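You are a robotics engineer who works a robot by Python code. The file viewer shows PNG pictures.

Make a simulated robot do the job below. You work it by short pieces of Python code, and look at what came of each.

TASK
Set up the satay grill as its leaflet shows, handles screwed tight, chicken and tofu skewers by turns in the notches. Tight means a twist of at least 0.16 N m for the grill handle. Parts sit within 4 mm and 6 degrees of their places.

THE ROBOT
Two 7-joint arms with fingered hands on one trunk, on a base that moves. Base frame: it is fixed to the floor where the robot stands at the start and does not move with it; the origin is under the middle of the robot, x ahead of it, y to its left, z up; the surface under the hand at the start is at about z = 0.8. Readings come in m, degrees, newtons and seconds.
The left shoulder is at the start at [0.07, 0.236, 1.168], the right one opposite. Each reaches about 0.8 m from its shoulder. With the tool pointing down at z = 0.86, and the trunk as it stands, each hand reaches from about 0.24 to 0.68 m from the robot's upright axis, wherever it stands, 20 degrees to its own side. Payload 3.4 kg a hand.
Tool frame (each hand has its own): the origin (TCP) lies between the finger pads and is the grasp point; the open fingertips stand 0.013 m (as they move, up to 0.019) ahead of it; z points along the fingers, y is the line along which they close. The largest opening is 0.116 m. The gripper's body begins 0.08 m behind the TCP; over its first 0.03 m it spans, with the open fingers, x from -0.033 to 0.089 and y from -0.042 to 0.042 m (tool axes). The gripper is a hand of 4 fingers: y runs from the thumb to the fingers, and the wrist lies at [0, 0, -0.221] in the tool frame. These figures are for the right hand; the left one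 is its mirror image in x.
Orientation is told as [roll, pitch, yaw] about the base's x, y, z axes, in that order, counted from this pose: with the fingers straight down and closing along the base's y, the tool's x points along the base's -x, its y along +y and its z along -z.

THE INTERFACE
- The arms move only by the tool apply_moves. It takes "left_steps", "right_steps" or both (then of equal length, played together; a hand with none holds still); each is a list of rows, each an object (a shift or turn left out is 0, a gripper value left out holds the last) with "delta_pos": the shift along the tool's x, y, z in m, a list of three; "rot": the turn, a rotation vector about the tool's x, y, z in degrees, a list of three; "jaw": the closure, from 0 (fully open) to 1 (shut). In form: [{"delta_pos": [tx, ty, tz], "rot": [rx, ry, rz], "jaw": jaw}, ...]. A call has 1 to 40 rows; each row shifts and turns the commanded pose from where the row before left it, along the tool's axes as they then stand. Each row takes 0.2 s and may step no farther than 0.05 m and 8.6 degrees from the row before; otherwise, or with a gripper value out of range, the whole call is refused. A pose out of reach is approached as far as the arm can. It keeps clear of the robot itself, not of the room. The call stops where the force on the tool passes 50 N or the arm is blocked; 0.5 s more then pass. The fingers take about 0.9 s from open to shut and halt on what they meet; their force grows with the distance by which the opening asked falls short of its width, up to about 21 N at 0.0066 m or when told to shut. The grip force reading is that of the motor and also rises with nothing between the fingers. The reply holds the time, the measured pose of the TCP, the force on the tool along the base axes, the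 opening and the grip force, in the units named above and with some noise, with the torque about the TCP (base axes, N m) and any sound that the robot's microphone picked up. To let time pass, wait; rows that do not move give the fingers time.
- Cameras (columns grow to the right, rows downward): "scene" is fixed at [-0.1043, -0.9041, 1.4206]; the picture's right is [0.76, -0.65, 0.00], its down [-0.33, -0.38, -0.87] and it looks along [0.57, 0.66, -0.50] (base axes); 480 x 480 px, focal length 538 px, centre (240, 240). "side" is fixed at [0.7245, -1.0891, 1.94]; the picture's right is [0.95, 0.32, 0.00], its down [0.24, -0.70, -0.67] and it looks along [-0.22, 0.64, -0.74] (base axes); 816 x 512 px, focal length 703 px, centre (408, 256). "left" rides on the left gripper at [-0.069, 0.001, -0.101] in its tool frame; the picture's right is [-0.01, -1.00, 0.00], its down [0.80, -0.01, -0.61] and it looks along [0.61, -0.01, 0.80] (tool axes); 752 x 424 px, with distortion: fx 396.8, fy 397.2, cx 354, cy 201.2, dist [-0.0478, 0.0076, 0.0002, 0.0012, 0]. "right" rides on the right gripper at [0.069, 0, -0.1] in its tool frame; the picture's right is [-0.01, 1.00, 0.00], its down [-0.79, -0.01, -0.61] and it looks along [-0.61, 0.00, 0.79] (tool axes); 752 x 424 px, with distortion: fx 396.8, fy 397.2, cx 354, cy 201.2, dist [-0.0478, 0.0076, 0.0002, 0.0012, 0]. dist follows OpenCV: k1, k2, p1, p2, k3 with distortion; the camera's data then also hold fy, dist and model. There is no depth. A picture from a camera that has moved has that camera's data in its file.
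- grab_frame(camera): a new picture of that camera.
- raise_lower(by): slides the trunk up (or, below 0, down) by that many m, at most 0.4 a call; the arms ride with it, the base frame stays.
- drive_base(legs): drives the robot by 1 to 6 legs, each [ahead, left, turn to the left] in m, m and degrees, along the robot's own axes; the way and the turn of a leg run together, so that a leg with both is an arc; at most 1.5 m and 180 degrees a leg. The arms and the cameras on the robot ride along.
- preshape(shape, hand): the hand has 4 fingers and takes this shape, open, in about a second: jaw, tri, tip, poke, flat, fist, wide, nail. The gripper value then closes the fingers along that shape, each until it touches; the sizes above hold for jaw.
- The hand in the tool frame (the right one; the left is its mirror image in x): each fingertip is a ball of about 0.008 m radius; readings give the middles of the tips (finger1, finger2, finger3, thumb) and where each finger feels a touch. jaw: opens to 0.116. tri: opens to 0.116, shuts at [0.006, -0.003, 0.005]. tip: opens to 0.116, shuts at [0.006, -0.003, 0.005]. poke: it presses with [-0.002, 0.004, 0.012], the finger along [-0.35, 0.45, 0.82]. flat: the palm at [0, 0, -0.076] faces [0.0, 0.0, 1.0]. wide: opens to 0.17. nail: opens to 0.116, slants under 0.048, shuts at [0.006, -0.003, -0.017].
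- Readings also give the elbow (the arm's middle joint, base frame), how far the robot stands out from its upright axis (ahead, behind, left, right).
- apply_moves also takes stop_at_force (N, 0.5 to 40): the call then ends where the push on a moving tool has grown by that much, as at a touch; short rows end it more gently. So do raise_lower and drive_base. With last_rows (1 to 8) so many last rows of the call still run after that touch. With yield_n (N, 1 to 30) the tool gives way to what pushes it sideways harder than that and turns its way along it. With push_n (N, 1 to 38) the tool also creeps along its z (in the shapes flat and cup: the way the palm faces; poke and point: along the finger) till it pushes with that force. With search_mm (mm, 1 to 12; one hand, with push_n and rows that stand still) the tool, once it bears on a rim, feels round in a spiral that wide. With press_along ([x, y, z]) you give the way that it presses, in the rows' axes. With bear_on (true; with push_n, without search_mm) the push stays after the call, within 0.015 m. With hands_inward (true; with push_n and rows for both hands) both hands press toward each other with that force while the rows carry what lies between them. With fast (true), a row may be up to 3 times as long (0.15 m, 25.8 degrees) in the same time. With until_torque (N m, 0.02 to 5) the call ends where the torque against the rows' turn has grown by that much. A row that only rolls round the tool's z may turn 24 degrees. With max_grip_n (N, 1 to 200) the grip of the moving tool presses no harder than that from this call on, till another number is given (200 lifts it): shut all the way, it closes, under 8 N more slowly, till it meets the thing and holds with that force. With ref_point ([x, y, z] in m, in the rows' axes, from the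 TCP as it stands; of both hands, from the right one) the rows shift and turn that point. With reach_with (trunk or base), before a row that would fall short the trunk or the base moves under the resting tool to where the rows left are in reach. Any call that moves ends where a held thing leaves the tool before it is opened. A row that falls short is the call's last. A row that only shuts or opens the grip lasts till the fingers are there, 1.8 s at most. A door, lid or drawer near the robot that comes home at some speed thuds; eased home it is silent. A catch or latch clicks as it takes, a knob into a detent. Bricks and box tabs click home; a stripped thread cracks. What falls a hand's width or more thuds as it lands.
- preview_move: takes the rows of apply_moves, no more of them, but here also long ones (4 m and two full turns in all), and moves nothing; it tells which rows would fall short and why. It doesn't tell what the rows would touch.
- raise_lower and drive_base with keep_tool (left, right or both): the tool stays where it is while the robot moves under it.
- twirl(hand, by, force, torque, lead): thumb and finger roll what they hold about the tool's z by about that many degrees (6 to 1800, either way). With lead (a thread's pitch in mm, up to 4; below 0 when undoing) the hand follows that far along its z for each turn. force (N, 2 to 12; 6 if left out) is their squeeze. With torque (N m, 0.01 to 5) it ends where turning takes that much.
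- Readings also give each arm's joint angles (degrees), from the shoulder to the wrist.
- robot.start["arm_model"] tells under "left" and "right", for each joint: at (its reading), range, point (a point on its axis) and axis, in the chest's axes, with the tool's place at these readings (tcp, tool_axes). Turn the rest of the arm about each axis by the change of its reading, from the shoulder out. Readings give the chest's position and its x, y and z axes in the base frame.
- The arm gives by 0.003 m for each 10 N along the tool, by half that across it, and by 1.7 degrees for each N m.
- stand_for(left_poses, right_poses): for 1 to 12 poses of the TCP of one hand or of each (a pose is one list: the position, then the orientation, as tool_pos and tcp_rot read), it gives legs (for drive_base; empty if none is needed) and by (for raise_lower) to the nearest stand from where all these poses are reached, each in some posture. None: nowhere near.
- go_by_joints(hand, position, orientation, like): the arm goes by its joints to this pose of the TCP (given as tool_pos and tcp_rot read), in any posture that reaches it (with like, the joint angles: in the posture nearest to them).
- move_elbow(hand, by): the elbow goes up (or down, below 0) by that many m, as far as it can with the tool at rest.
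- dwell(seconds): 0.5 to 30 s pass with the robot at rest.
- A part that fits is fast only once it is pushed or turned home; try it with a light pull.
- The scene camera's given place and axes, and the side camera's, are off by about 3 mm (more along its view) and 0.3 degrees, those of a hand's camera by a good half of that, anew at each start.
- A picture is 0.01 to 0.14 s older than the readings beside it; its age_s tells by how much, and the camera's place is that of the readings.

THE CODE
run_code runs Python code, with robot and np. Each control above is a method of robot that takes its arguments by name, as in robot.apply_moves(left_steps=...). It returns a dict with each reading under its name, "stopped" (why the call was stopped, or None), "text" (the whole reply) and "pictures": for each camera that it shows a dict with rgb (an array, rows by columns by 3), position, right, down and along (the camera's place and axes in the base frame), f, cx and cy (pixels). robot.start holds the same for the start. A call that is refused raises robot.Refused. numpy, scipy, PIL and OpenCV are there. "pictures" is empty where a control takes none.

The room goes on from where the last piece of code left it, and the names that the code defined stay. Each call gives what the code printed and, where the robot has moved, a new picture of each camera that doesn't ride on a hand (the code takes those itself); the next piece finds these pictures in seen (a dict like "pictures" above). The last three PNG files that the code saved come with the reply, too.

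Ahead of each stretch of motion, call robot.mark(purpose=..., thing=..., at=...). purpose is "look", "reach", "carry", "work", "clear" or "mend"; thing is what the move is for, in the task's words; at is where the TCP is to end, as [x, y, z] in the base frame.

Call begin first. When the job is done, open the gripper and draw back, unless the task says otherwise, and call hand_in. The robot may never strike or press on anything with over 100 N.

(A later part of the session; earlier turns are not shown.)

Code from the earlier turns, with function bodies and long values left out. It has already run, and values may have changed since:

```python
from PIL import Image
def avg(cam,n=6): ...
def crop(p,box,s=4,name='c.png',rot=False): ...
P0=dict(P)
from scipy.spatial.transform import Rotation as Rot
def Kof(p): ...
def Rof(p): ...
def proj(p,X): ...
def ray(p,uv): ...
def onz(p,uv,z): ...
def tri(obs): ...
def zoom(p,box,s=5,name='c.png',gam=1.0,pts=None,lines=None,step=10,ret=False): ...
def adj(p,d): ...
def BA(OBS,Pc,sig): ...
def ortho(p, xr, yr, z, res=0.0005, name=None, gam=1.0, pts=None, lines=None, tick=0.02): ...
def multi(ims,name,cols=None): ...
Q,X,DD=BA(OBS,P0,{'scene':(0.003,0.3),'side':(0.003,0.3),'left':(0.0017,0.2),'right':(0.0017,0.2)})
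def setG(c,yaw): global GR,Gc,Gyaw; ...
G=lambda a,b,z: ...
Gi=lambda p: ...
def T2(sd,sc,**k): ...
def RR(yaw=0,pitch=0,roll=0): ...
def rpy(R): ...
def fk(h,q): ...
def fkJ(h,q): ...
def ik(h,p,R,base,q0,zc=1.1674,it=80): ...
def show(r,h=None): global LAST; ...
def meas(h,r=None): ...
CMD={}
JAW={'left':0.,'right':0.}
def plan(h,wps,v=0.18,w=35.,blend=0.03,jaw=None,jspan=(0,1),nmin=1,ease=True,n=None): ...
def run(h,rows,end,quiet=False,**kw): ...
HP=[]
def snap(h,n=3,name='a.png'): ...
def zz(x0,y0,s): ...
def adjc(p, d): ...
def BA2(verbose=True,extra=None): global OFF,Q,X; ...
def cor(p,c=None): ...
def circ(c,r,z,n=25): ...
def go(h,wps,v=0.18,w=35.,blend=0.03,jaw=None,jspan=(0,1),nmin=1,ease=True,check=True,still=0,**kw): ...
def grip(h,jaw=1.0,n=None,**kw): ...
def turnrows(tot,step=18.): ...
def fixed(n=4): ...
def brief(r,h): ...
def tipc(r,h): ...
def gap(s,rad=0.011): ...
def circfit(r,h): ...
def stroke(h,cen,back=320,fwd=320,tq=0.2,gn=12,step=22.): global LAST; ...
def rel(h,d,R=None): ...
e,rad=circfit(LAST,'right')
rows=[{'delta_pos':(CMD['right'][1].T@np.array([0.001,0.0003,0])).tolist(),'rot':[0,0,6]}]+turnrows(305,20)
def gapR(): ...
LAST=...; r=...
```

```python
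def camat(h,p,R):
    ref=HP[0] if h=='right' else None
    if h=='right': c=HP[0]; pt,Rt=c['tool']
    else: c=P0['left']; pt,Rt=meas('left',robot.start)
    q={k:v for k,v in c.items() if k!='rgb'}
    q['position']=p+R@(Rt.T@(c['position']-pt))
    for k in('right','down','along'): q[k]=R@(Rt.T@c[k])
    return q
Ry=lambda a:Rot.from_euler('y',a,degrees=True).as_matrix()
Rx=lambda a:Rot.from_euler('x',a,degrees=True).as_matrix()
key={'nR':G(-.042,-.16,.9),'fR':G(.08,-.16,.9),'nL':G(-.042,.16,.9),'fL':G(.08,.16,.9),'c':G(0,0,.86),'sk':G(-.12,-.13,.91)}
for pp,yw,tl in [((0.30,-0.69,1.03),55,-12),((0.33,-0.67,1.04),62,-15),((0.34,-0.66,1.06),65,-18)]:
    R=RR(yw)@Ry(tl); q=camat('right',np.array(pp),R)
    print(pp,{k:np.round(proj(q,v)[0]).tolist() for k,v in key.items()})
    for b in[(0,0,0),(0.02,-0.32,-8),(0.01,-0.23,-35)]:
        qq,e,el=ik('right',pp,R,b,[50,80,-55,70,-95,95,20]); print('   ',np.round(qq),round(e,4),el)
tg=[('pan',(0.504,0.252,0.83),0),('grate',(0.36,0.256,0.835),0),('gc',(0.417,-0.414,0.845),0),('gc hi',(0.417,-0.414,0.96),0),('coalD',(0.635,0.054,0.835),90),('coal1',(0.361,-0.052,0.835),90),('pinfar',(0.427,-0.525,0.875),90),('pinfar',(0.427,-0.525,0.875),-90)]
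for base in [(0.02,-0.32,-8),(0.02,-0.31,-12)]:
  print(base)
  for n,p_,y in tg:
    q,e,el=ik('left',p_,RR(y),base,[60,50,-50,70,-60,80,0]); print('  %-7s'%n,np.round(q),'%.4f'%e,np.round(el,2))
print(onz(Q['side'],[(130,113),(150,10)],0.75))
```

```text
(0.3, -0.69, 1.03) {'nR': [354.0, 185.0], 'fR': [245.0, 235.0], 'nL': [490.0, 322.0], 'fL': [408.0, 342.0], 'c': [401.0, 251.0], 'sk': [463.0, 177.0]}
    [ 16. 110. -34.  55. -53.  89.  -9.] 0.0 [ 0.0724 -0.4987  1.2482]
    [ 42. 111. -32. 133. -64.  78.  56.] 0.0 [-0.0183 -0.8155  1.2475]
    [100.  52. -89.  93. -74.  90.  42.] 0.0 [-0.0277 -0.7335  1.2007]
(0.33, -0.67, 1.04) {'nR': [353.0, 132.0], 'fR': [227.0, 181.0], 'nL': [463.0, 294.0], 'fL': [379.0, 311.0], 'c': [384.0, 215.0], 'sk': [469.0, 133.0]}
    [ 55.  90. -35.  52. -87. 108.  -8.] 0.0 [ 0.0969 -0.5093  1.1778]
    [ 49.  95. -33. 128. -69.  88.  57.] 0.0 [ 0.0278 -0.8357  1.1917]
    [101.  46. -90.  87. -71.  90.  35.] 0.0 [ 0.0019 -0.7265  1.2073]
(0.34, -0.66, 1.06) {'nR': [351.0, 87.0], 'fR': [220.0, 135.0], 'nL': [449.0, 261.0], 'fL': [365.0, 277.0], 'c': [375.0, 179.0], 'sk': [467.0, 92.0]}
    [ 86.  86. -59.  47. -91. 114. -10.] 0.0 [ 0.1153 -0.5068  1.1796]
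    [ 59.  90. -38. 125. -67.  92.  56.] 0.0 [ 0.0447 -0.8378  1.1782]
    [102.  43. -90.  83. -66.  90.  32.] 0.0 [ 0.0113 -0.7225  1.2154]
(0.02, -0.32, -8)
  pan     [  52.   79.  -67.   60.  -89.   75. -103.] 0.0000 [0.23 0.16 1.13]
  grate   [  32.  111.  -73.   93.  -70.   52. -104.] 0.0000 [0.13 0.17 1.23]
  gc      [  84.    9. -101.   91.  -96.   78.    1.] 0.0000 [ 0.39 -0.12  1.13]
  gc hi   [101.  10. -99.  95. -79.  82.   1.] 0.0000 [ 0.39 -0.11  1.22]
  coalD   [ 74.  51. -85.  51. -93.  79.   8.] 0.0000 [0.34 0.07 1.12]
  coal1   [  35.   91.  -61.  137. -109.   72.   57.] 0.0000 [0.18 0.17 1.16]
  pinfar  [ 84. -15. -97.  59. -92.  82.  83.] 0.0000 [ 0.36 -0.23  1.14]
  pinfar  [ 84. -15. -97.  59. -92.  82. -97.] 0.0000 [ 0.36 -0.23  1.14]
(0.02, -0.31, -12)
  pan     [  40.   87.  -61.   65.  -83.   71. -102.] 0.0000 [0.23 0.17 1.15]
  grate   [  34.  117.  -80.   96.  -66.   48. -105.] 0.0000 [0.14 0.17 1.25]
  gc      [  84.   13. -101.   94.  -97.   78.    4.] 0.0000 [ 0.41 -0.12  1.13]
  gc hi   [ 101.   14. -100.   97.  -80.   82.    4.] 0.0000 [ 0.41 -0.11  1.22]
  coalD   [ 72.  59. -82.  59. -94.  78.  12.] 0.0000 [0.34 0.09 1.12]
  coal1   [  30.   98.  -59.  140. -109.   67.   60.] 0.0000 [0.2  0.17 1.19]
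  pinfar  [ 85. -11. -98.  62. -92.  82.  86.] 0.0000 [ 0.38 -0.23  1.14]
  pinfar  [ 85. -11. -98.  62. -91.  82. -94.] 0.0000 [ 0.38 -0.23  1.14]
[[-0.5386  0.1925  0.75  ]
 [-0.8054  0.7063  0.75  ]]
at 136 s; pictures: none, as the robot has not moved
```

```python
r=robot.apply_moves(right_steps=[{'rot':[0,0,1.2]}]); LAST=r; brief(r,'right'); print([l for l in r['text'].split('\n') if 'sound' in l or 'crack' in l])
robot.mark(purpose='clear',thing='second grill handle',at=[0.31,-0.69,1.03])
r=robot.apply_moves(right_steps=[{'jaw':0.66}]); LAST=r; JAW['right']=0.66; CMD['right']=meas('right')
p0=CMD['right'][0]
rr,er=plan('right',[((p0[0],p0[1],0.985),RR(-20)),((0.31,-0.69,1.03),RR(60)@Ry(-12))],v=0.15,w=40,jaw=0.0,jspan=(0.3,0.9),blend=0.025)
CMD['left']=(np.array([0.448,0.158,1.0376]),RR(0))
rl,el=plan('left',[((0.504,0.252,0.93),RR(0))],jaw=0.7,n=len(rr))
pv=robot.preview_move(left_steps=rl,right_steps=rr); print(len(rr),pv['text'][:300])
if 'short' not in pv['text']:
    r=robot.apply_moves(left_steps=rl,right_steps=rr); show(r); CMD['left']=el; CMD['right']=er; JAW['left']=0.7; JAW['right']=0
    pl=snap('left',name='a.png'); pr=snap('right',name='b.png')
```

```text
[0.4209, -0.6233, 0.9197] [0.0, -0.3, -26.2] F [-1.2, 2.8, 0.0] T [-0.02, -0.03, 0.23] w 0.0101 j7 97.8 None 136.9
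[]
15 every row is in reach
left fingertips at the last pose, as now bent (base frame): [[0.521, 0.318, 0.925], [0.483, 0.318, 0.925], [0.483, 0.186, 0.925], [0.521, 0.186, 0.925]]
right fingertips at the last pose, as now bent (base frame): [[0.277, -0.691, 1.021], [0.295, -0.658, 1.029], [0.344, -0.687,
left pos [0.501, 0.2523, 0.9295] rot [0.1, 0.1, 0.0] F [0.0, -0.2, 0.9] T [-0.01, 0.0, 0.0] w 0.0359 gf 0.1
  tips [[-0.0184, 0.0251, 0.0039], [0.0187, 0.0248, 0.0043], [0.0187, -0.0247, 0.0035], [-0.0193, -0.0262, 0.0039]] q [74.9, 51.9, -73.4, 95.6, -98.8, 95.4, -48.1]
right pos [0.3099, -0.6897, 1.0302] rot [-0.2, -12.0, 59.9] F [-0.3, -0.6, 0.0] T [0.01, 0.0, -0.01] w 0.1161 gf 0.1
  tips [[0.0187, 0.066, 0.0051], [-0.0183, 0.0659, 0.0041], [-0.0191, -0.0663, 0.0046], [0.0191, -0.066, 0.005]] q [44.4, 96.5, -35.4, 53.4, -79.6, 101.8, -8.5]
  clock 142.5 stopped None {"left joints allow a turn about the tool's z of": [120.0, -220.0], "right joints allow a turn about the tool's z of": [180.0, -160.0]}
at 142 s; pictures: scene, side, a.png, b.png
```

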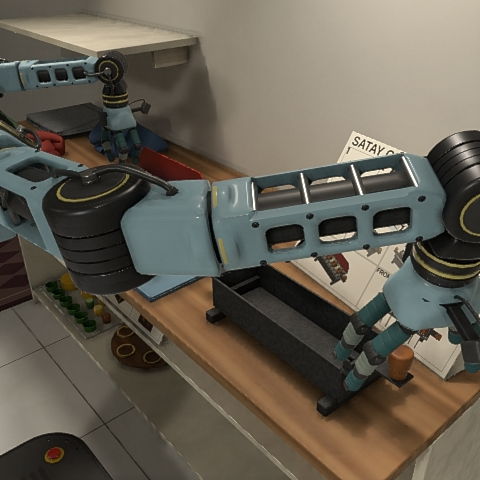

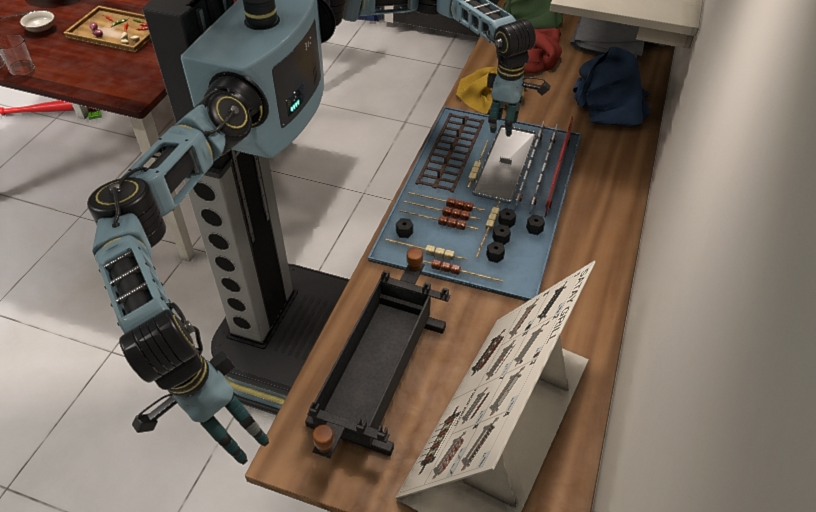

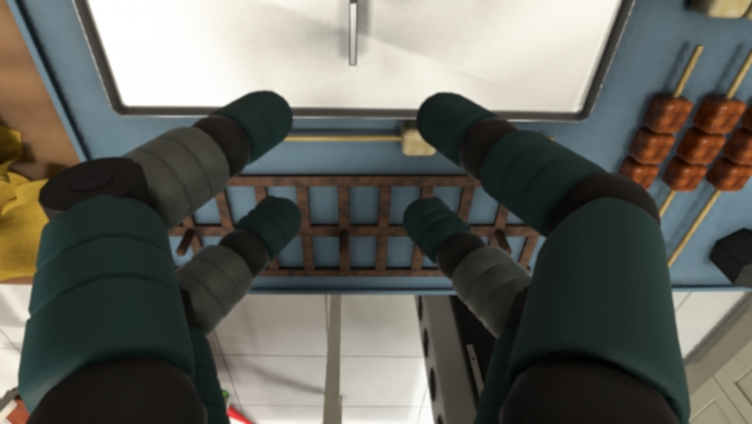

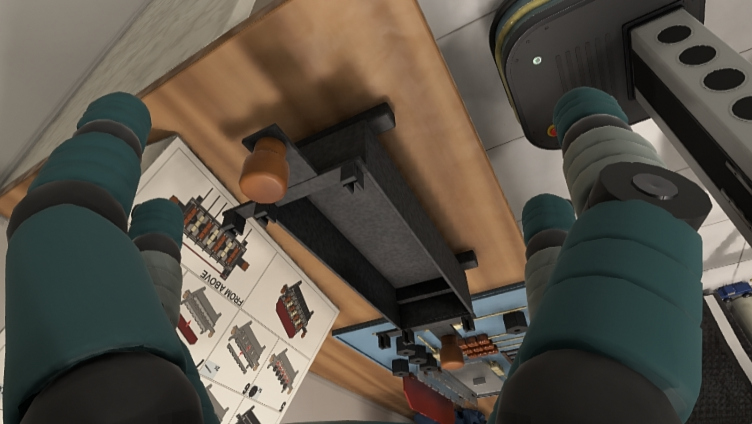

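```python
c=cor(pl); pt,Rt=pl['tool']
def tipballs(c,h,r=None,pose=None):
    r=r or LAST; pt,Rt=pose or meas(h,r); L=[]
    for t in r[h+'_fingertips']:
        w=pt+Rt@np.array(t); v=w-c['position']; v/=np.linalg.norm(v)
        a=np.cross(v,[0,0,1.]); a/=np.linalg.norm(a); b=np.cross(v,a); s=np.linspace(0,2*np.pi,25)[:,None]
        L.append(w+0.008*(np.cos(s)*a+np.sin(s)*b))
    return L
zoom(c,(220,0,500,290),4,'a.png',gam=1.0,lines=tipballs(c,'left'),pts=[X['t3L'],X['t3S']],step=20)
ortho(c,(0.31,0.56),(0.08,0.43),0.822,0.0003,'b.png')
print(onz(c,[(353,0),(353,65)],0.830))
```

```text
[[0.5343 0.252  0.83  ]
 [0.5042 0.2518 0.83  ]]
at 142 s; pictures: a.png, b.png
```

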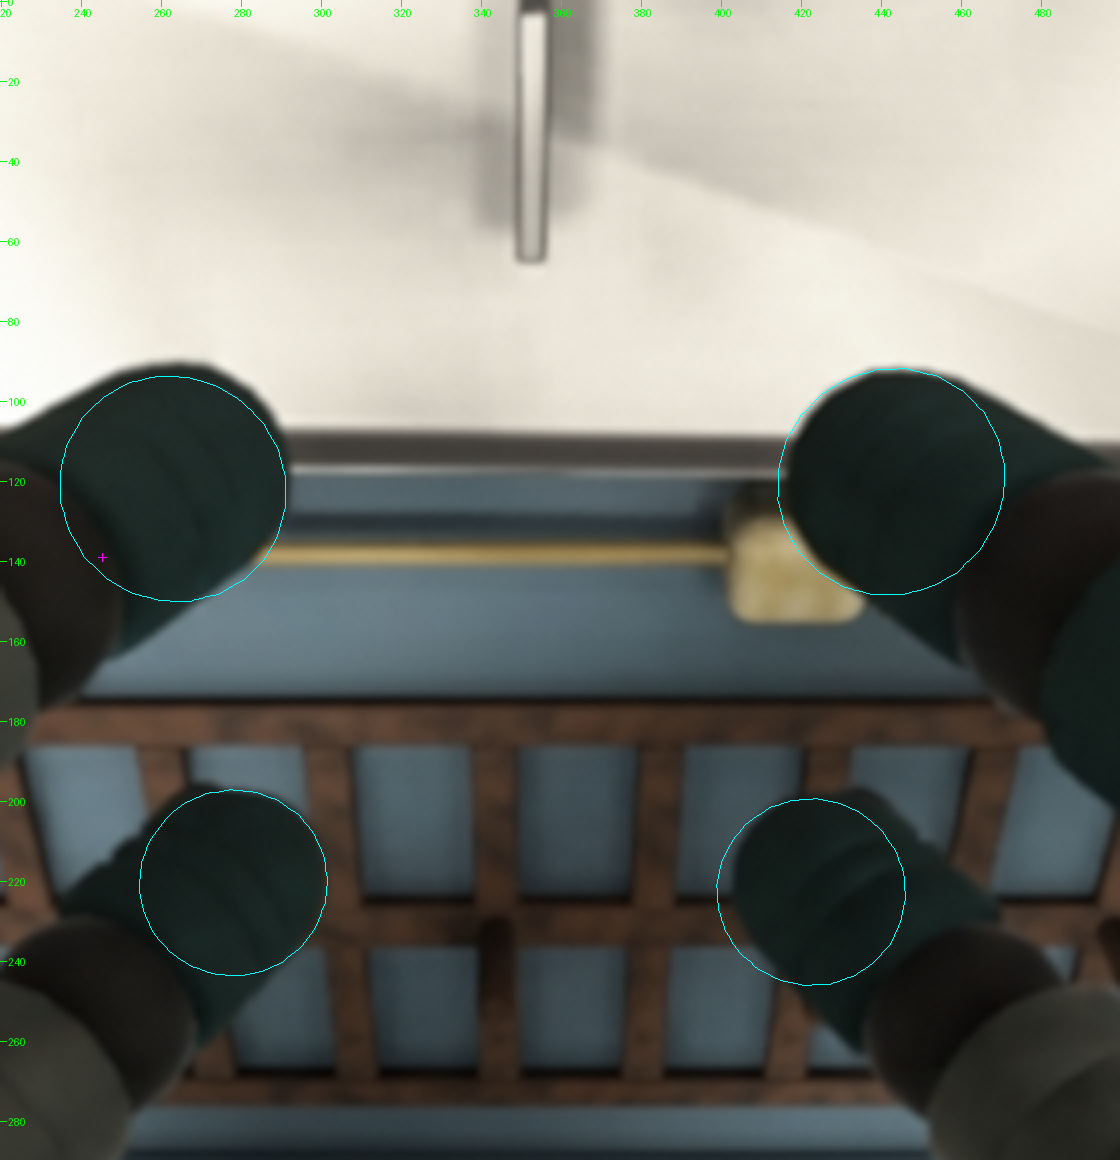

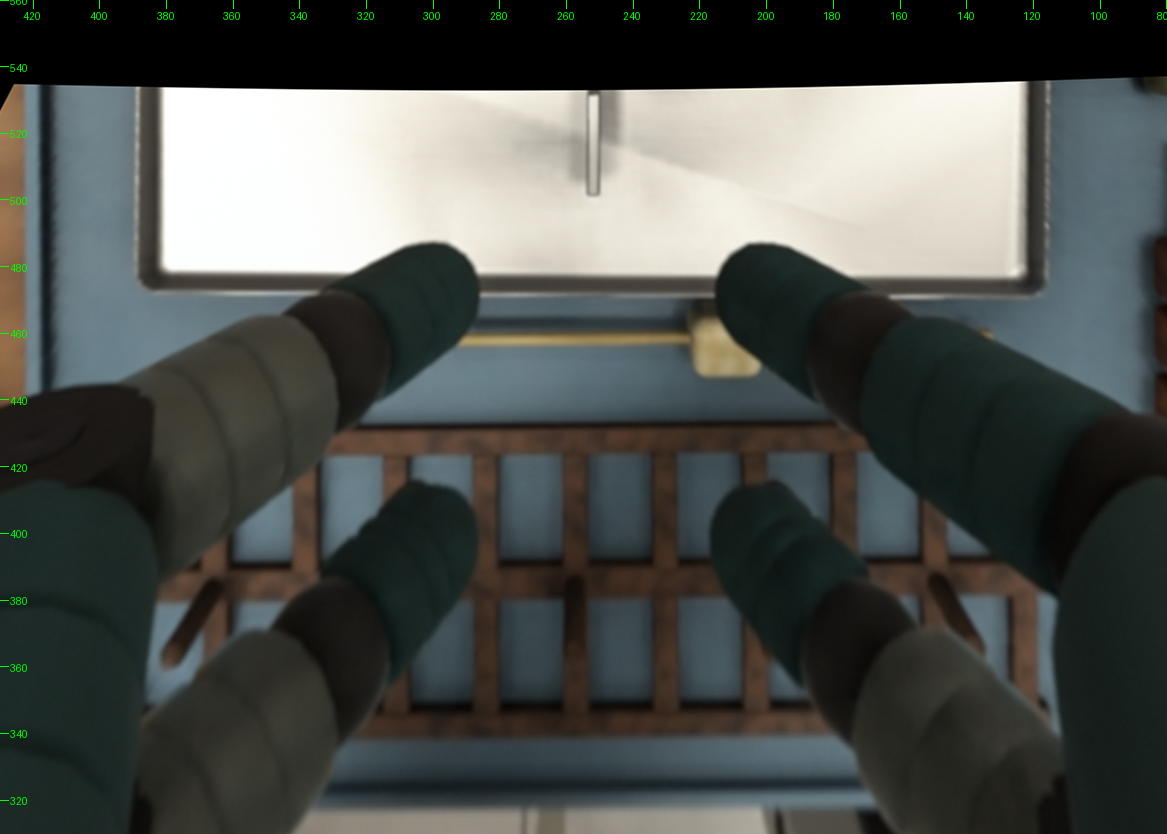

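```python
robot.mark(purpose='reach',thing='ash pan',at=[0.5045,0.252,0.83])
r=go('left',[rel('left',(0.0025,-0.0003,-0.085))],v=0.1,jaw=0.8,still=1)
p=snap('left',name=None); c=cor(p)
zoom(c,(220,0,500,290),3,'a.png',gam=1.0,lines=tipballs(c,'left')+[[(0.504,0.252,0.83),(0.533,0.252,0.83)]],step=20)
```

```text
left pos [0.5036, 0.2528, 0.8458] rot [0.1, 0.1, 0.0] F [0.6, 0.4, 1.2] T [-0.02, 0.0, -0.02] w 0.0219 gf 0.1
  tips [[-0.0192, 0.0196, 0.0047], [0.0189, 0.0191, 0.0052], [0.019, -0.0181, 0.0049], [-0.019, -0.0195, 0.0055]] q [67.3, 50.0, -77.2, 91.3, -104.5, 85.5, -49.7]
  clock 144.3 stopped None {"left joints allow a turn about the tool's z of": [120.0, -220.0]}
  err mm [-2.9  1.1  0.8] deg [ 0.1     0.1    -0.0001]
at 144 s; pictures: scene, side, a.png
```

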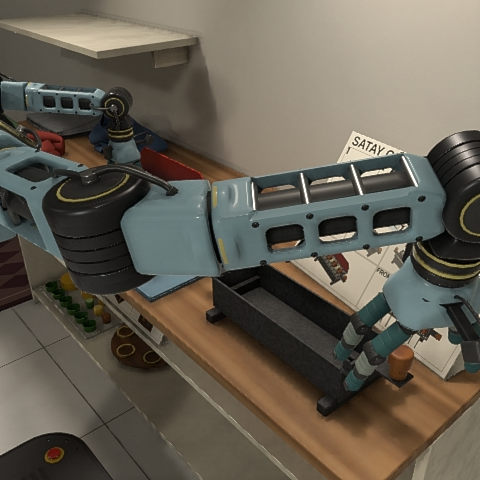

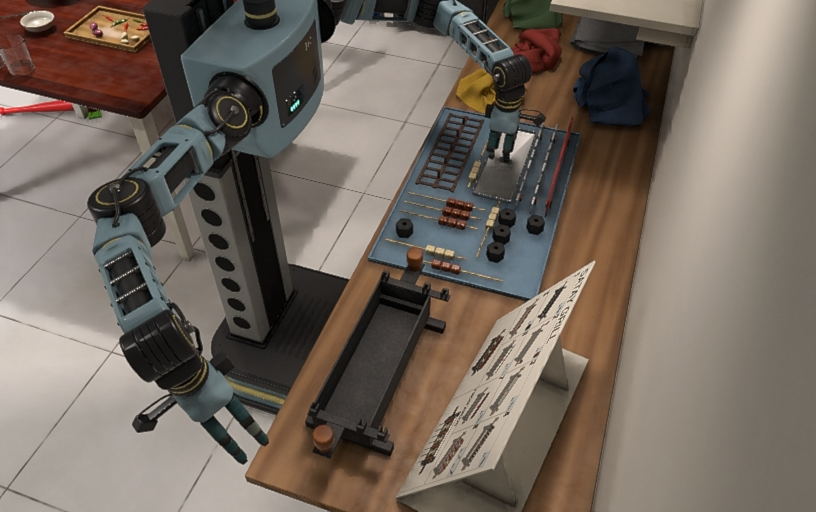

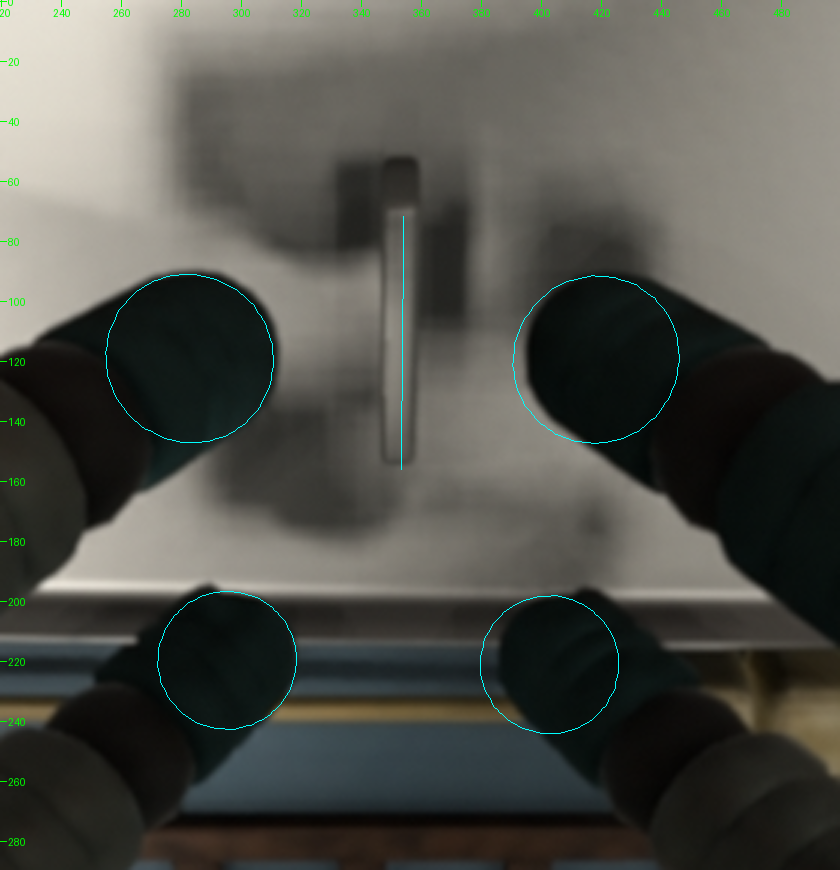

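```python
OFF['left']=OFF['left'].copy(); OFF['left'][0]=-0.0003
OFF['right']=OFF['right'].copy(); OFF['right'][0]=-0.0001
r=go('left',[rel('left',(0.001,0,-0.022))],v=0.025,ease=False,stop_at_force=2.5)
```

```text
left pos [0.5061, 0.2542, 0.8263] rot [0.1, 0.1, 0.0] F [-0.2, -0.8, 0.1] T [0.0, 0.02, 0.01] w 0.0219 gf 0.0
  tips [[-0.0192, 0.0196, 0.0047], [0.0189, 0.0191, 0.0052], [0.019, -0.0181, 0.0049], [-0.019, -0.0195, 0.0055]] q [65.7, 49.0, -78.0, 89.6, -105.7, 83.3, -50.2]
  clock 146.1 stopped stopped in row 5 (left hand): the force on the tool changed by as much as was asked; the commanded pose now lies on the row's line, as far along as the tool got {"left joints allow a turn about the tool's z of": [120.0, -250.0], 'stopped in row 5 (left hand)': "the force on the tool changed by as much as was asked; the commanded pose now lies on the row's line, as far along as the tool got"}
  text: ["left joints allow a turn about the tool's z of: [120.0, -250.0]", "stopped in row 5 (left hand): the force on the tool changed by as much as was asked; the commanded pose now lies on the row's line, as far along as the tool got"]
at 146 s; pictures: scene, side
```

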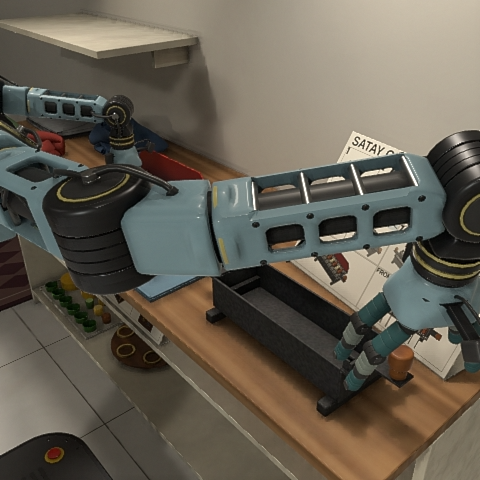

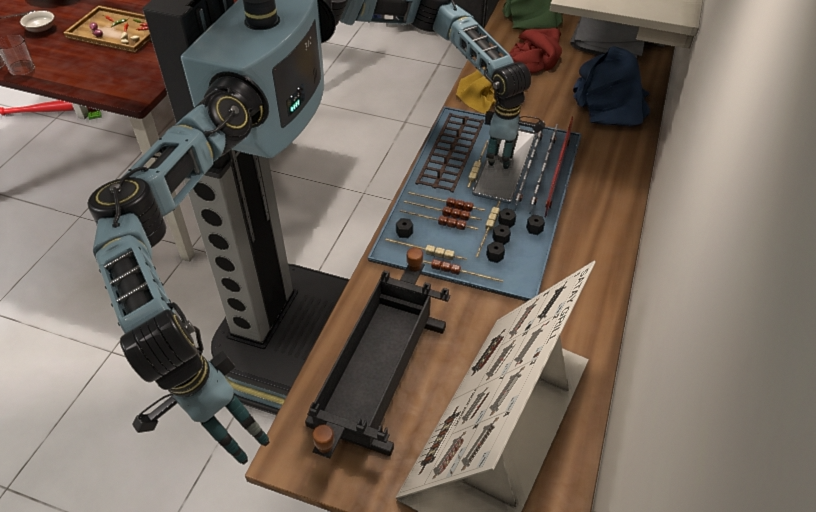

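```python
p=snap('left',name=None); c=cor(p); I1=zoom(c,(220,40,500,290),3,lines=tipballs(c,'left')+[[(0.504,0.252,0.83),(0.533,0.252,0.83)]],step=20,ret=True)
row=p['rgb'][150:160,330:380].mean((0,2)); print(np.round(row))
r=run('left',[{'delta_pos':(CMD['left'][1].T@np.array([-0.001,-0.0008,0.001])).tolist()},{'jaw':1.0}],(CMD['left'][0]+[-0.001,-0.0008,0.001],CMD['left'][1]),max_grip_n=16)
p=snap('left',name=None); c=cor(p); I2=zoom(c,(220,40,500,290),3,lines=tipballs(c,'left')+[[(0.504,0.252,0.83),(0.533,0.252,0.83)]],step=20,ret=True)
multi([I1,I2],'a.png'); Image.fromarray(p['rgb']).save('b.png')
```

```text
[ 95.  91.  89.  88.  88.  87.  86.  85.  83.  82.  81.  79.  79.  79.  79.  72.  61.  57.  59.  60.  60.  59.  58.  55.  52.  51.  51.  50.  53.  63.  75.
  81.  81.  79.  79.  80.  82.  84.  87.  90.  92.  95.  98. 101. 104. 107. 110. 112. 114. 115.]
left pos [0.5046, 0.2518, 0.8284] rot [0.1, 0.2, 0.0] F [-0.8, -0.1, 1.0] T [0.01, 0.05, 0.0] w 0.0 gf 15.7
  tips [[-0.0186, 0.0088, 0.0054], [0.019, 0.0052, 0.0047], [0.0192, -0.0059, 0.0029], [-0.0191, -0.0061, 0.0042]] q [65.6, 49.2, -78.0, 90.0, -105.7, 83.4, -50.0]
  clock 147.8 stopped None {'left_touch': [[-0.0185, 0.003, 0.0049], None, None, [-0.0187, 0.0003, 0.0042]], "left joints allow a turn about the tool's z of": [120.0, -250.0]}
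  err mm [-0.5 -1.6  1.1] deg [-0.   0.1  0. ]
at 148 s; pictures: scene, side, a.png, b.png
```

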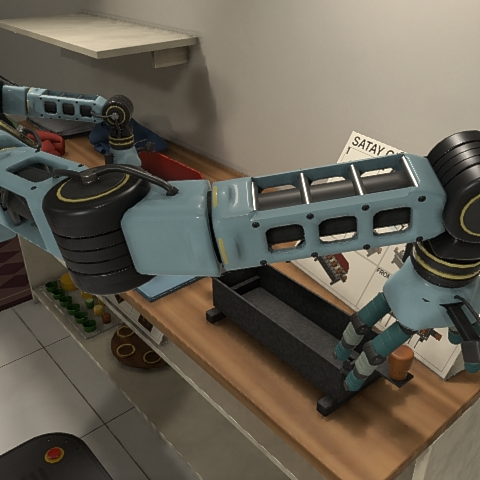

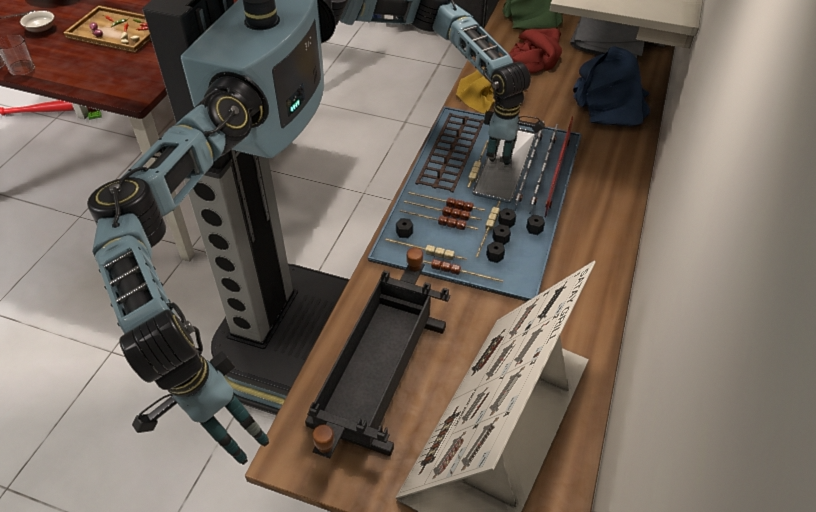

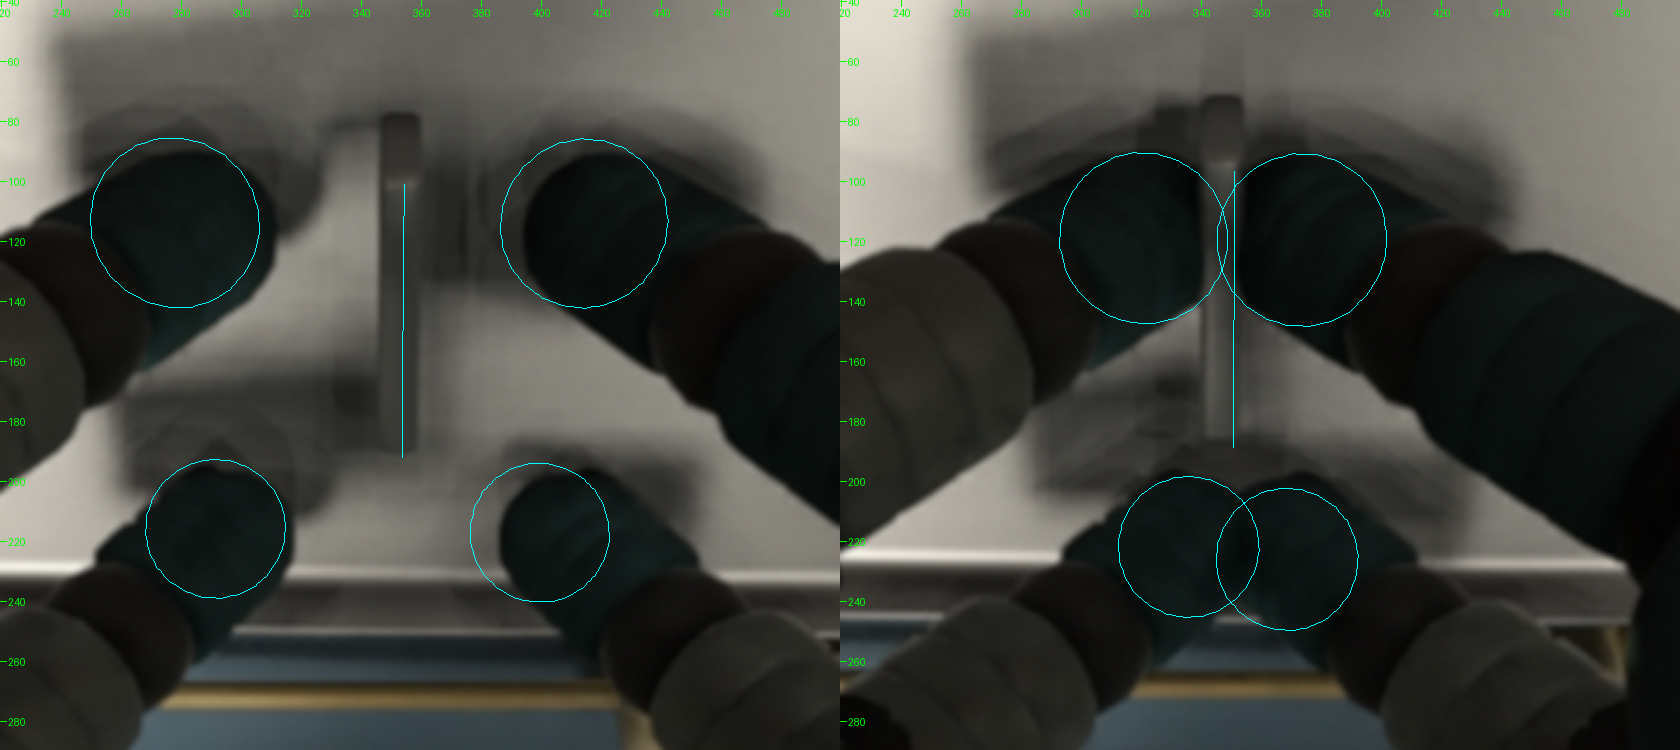

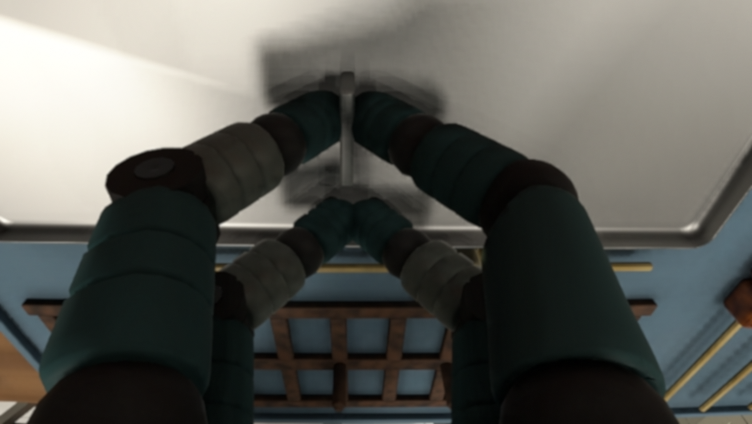

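```python
MOUNT={}
for h,c0 in (('left',P0['left']),('right',P0['right'])):
    pt,Rt=meas(h,robot.start); MOUNT[h]=(Rt.T@(c0['position']-pt),Rt.T@Rof(c0).T)
    print(MOUNT[h])
def toolof(p):
    t,Rm=MOUNT[p['hand']]; R=Rof(p).T@Rm.T; return p['position']-R@t,R
for p_ in HP[-8:]: print(p_['hand'],toolof(p_)[0]-p_['tool'][0],rpy(toolof(p_)[1])-rpy(p_['tool'][1]))
pg=HP[-1]
robot.mark(purpose='carry',thing='ash pan',at=[0.416,-0.414,0.845])
r=go('left',[rel('left',(0,0,0.02)),rel('left',(-0.04,-0.01,0.125))],v=0.09,blend=0.02,still=2)
p=snap('left',name='a.png')
multi([zoom(avg('side',3),(440,70,590,220),6,gam=0.8,ret=True),zoom(avg('scene',3),(60,90,210,240),6,gam=0.8,ret=True)],'b.png')
```

```text
(array([-0.0678,  0.0004, -0.1013]), array([[-0.0104,  0.7959,  0.6053],
       [-0.9999, -0.0081, -0.0065],
       [-0.0002, -0.6053,  0.796 ]]))
(array([ 0.0694,  0.0001, -0.1005]), array([[-0.0093, -0.7947, -0.6069],
       [ 1.    , -0.0075, -0.0055],
       [-0.0001, -0.6069,  0.7948]]))
right [-0.0007  0.0006  0.0015] [-0.1214  0.0194  0.0302]
right [0.0006 0.0015 0.0009] [-0.0356 -0.0101 -0.0644]
right [ 0.0001 -0.0024  0.0001] [-0.0921 -0.012   0.0011]
left [ 0.0015 -0.0003 -0.0006] [-0.0368  0.0984 -0.0855]
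right [-0.0003  0.001  -0.0005] [-0.0358 -0.0704  0.0542]
left [ 0.002  -0.0002 -0.0004] [-0.0412  0.1166 -0.0333]
left [ 0.0005 -0.0023 -0.0001] [-0.0469  0.1373 -0.1175]
left [ 0.0007 -0.0008 -0.0023] [-0.0353  0.1071 -0.023 ]
left pos [0.4641, 0.2429, 0.9503] rot [0.0, 0.2, 0.0] F [-0.8, 0.2, -1.4] T [0.02, 0.05, -0.02] w 0.0 gf 15.9
  tips [[-0.0186, 0.0088, 0.0054], [0.019, 0.0052, 0.0047], [0.0192, -0.0059, 0.0029], [-0.0191, -0.0047, 0.0043]] q [74.7, 56.3, -70.7, 106.4, -96.3, 98.6, -41.7]
  clock 150.5 stopped None {'left_mean force': [0.13, -0.17, -1.58], 'left_touch': [[-0.0188, 0.0035, 0.0049], None, None, [-0.0189, -0.0003, 0.0044]], 'right_mean force': [0.17, -0.01, 0.03], "left joints allow a turn about the tool's z of": [130.0, -210.0]}
  err mm [-1.  -0.5 -2. ] deg [-0.1     0.1     0.0003]
at 151 s; pictures: scene, side, a.png, b.png
```

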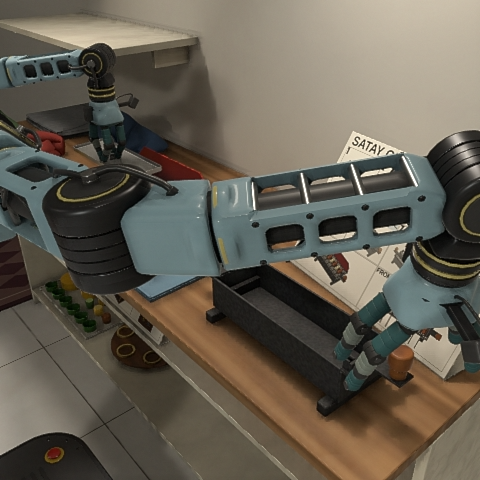

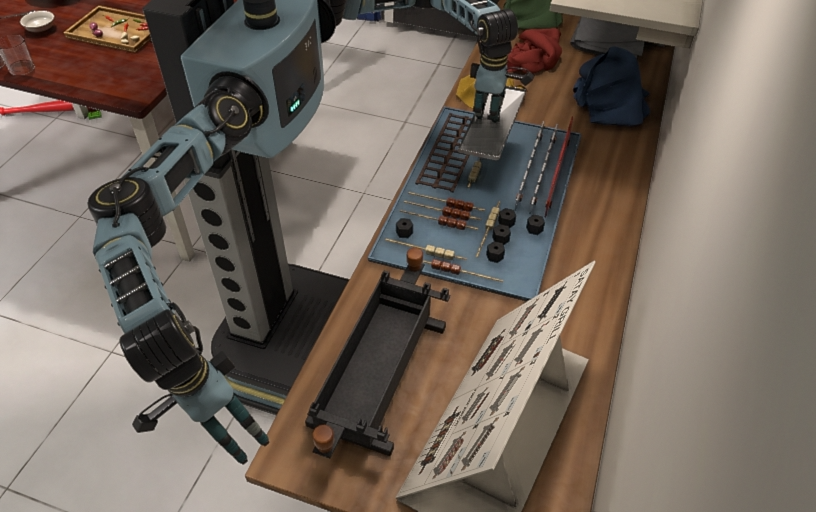

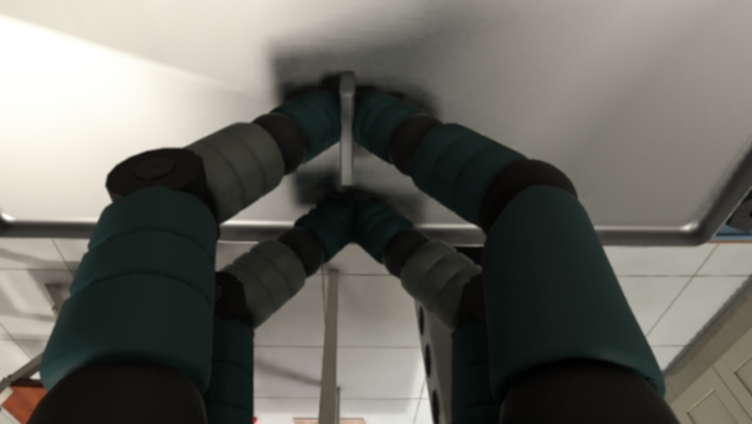

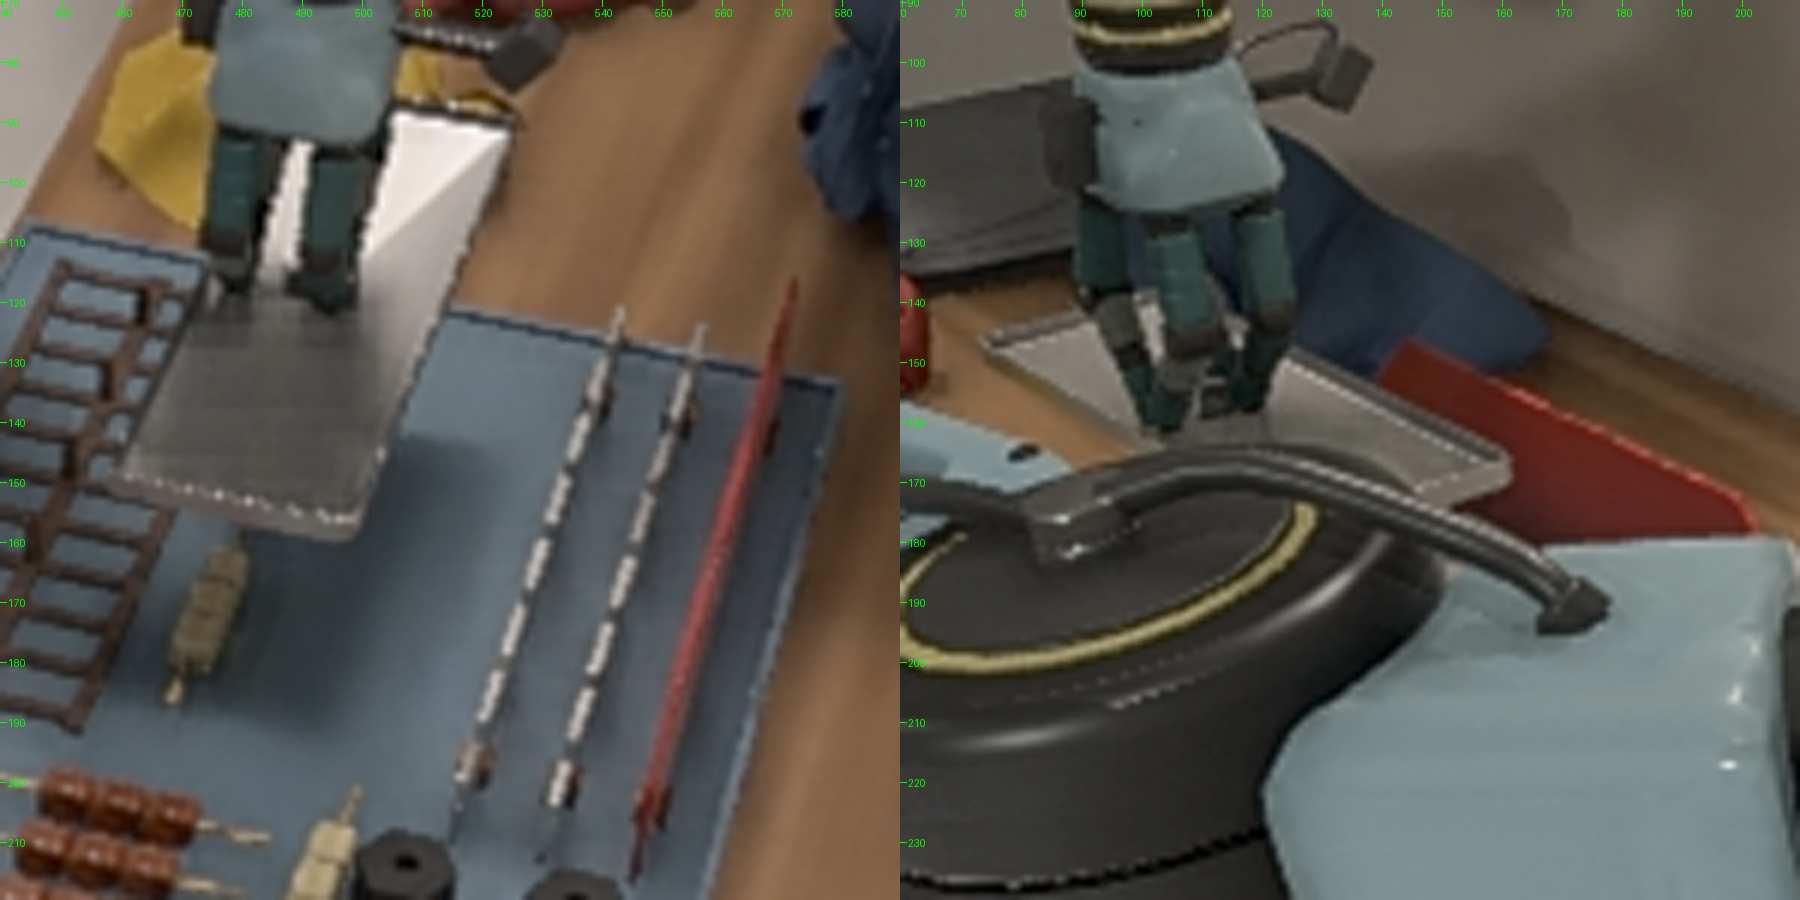

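```python
MOUNT['left']=(np.array([-0.069,0.0006,-0.101]),MOUNT['left'][1]); MOUNT['right']=(np.array([0.069,0.0,-0.1003]),MOUNT['right'][1])
before=toolof(HP[-1]); print(before[0],CMD['left'][0])
r=robot.drive_base(legs=[[0.047,-0.312,-10]],keep_tool='right'); show(r)
print(r['robot x, y, heading'],r['chest position'],r['chest axes'],r['stands out'],r['right_elbow'],r['left_elbow'])
pl=snap('left',name='a.png'); pr=snap('right',name='b.png')
print(toolof(pl)[0],rpy(toolof(pl)[1]),toolof(pr)[0],rpy(toolof(pr)[1]))
```

```text
[0.4627 0.2404 0.9522] [0.4651 0.2434 0.9523]
left pos [0.5198, -0.1578, 0.9517] rot [-0.1, 0.3, -10.0] F [0.7, 0.2, -1.9] T [0.01, 0.05, 0.0] w 0.0 gf 15.9
  tips [[-0.0191, 0.0075, 0.0041], [0.019, 0.0052, 0.0047], [0.0192, -0.0059, 0.0029], [-0.0191, -0.0059, 0.0049]] q [74.7, 56.2, -70.8, 106.3, -96.3, 98.5, -41.8]
right pos [0.3083, -0.6892, 1.0312] rot [-0.3, -11.8, 59.6] F [-0.8, -0.1, 0.2] T [-0.03, 0.03, -0.02] w 0.1161 gf 0.1
  tips [[0.0187, 0.066, 0.0051], [-0.0183, 0.0659, 0.0041], [-0.0191, -0.0663, 0.0046], [0.0191, -0.066, 0.005]] q [45.3, 98.5, -31.6, 129.5, -70.0, 86.9, 55.4]
  clock 157.5 stopped None {'left_touch': [[-0.0186, 0.0025, 0.0039], None, None, [-0.0185, -0.0007, 0.0046]]}
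[0.0236, -0.3143, -10.3] [0.0217, -0.3158, 1.1697] [[0.9847, -0.174, -0.0024], [0.174, 0.9847, 0.0001], [0.0023, -0.0005, 1.0]] [0.56, 0.263, 0.52, 0.578] [-0.0023, -0.8273, 1.2059] [0.3339, 0.0852, 1.1326]
[ 0.5181 -0.157   0.9512] [  0.0482   0.3183 -10.0941] [ 0.3094 -0.6902  1.0293] [ -0.2901 -11.7463  59.7617]
at 158 s; pictures: scene, side, a.png, b.png
```

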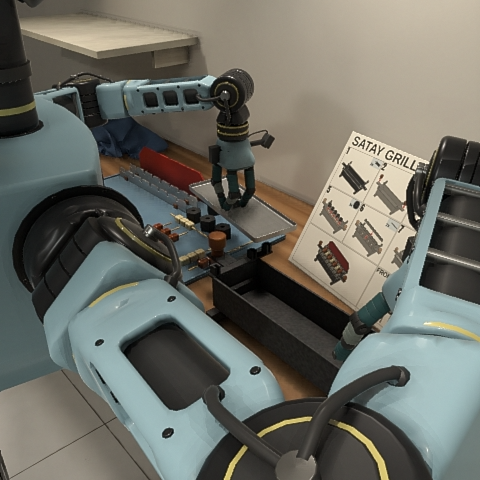

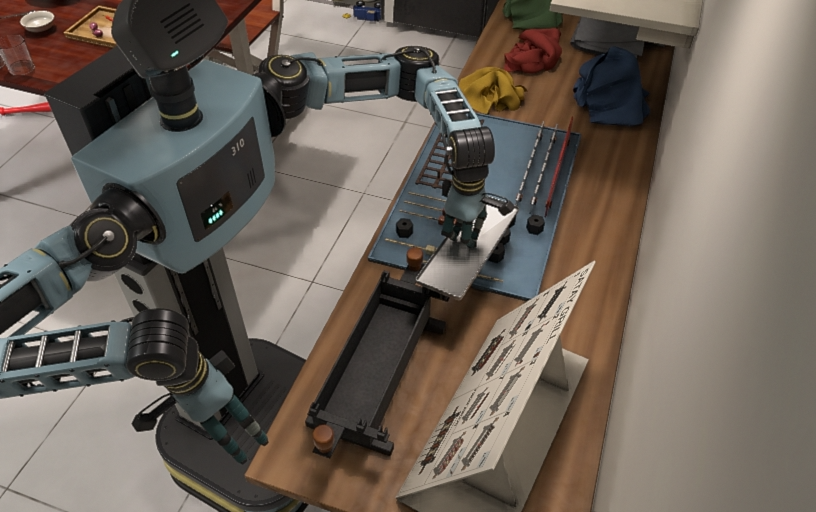

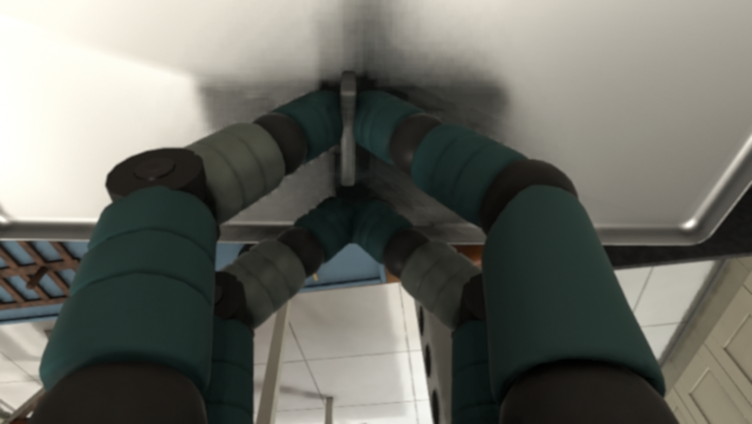

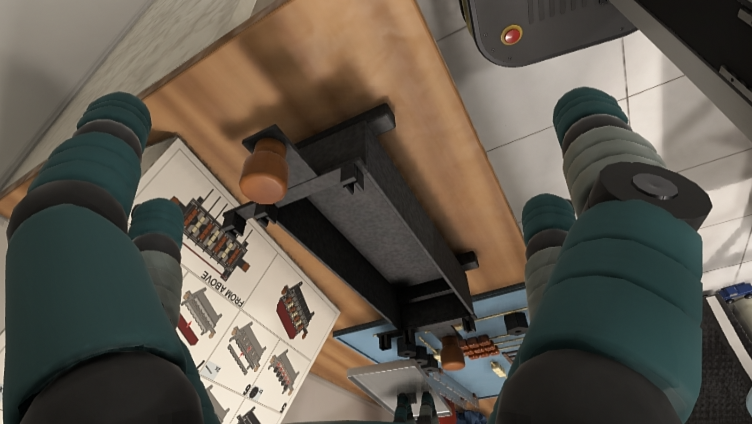

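```python
def rect(c,R,hx,hy,z=0): return [c+R@np.array([sx*hx,sy*hy,z]) for sx,sy in((-1,-1),(-1,1),(1,1),(1,-1),(-1,-1))]
def gmodel():
    L=[[G(sx*.05,sy*.151,.885) for sx,sy in((-1,-1),(-1,1),(1,1),(1,-1),(-1,-1))]]
    for sy in(-1,1):
        L.append([G(-.05,sy*.14,.848),G(.05,sy*.14,.848)])
        for a in(-.0425,.0425,.080):
            L.append([G(a-.0065,sy*.1645,.903),G(a+.0065,sy*.1645,.903),G(a+.0065,sy*.1605,.903),G(a-.0065,sy*.1605,.903),G(a-.0065,sy*.1645,.903)])
    return L
cr=cor(pr); cl=cor(pl)
pt,Rt=toolof(pl)
uv=[(10,240),(100,241),(230,242.5),(470,244.5),(650,246)]
for u in (20,40,230,260,450,470,620,660):
    col=pl['rgb'][215:256,u].mean(1); print(u,np.round(col).astype(int))
zoom(cr,(200,90,500,390),4,'a.png',gam=0.6,lines=gmodel(),step=20)
zoom(cl,(0,180,752,280),2,'b.png',gam=0.8,step=20)
```

```text
20 [239 243 245 242 228 200 162 127  99  81  71  66  64  64  64  66  70  74  76  80  83  83  92 128 154 130  92  81  82  83  91 102 111 114 114 115 115 114 114
 112 109]
40 [236 239 243 246 239 219 183 144 112  89  76  69  64  63  64  67  70  75  78  82  84  85  90 116 140 133 116 111 112 110 107 103  98  91  84  74  62  51  39
  30  24]
230 [ 35  36  43  62  86 105 117 121 113  93  71  59  57  59  62  63  63  63  62  60  61  61  61  62  65  73  92 103  98  91  91  91  91  92  91  92  91  92  92
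  92  93]
260 [ 94  94  93  94  95 100 111 120 116  93  66  47  39  38  38  39  38  38  39  41  42  44  44  46  49  55  60  60  54  48  45  45  45  44  44  44  44  43  43
  44  44]
450 [56 54 53 51 50 48 48 49 55 62 63 60 57 51 49 48 48 48 50 51 52 52 55 56 56 56 56 66 74 64 57 60 60 56 53 49 48 48 46 46 44]
470 [22 22 22 22 22 21 26 46 73 94 99 91 80 71 69 70 70 70 68 66 64 63 63 64 63 61 62 75 83 64 36 24 24 24 26 26 26 26 27 29 30]
620 [118 119 117 116 115 113 113 114 117 121 122 116 104  90  80  73  70  70  71  71  73  77  80  84  87  89  93 101 114 110  75  35  24  25  25  24  23  22  21
  21  21]
660 [115 114 113 112 110 109 106 106 108 110 111 107  98  87  77  71  67  66  67  69  72  76  78  83  87  91  93 100 111 108  78  40  24  25  27  28  28  28  27
  26  24]
at 158 s; pictures: a.png, b.png
```

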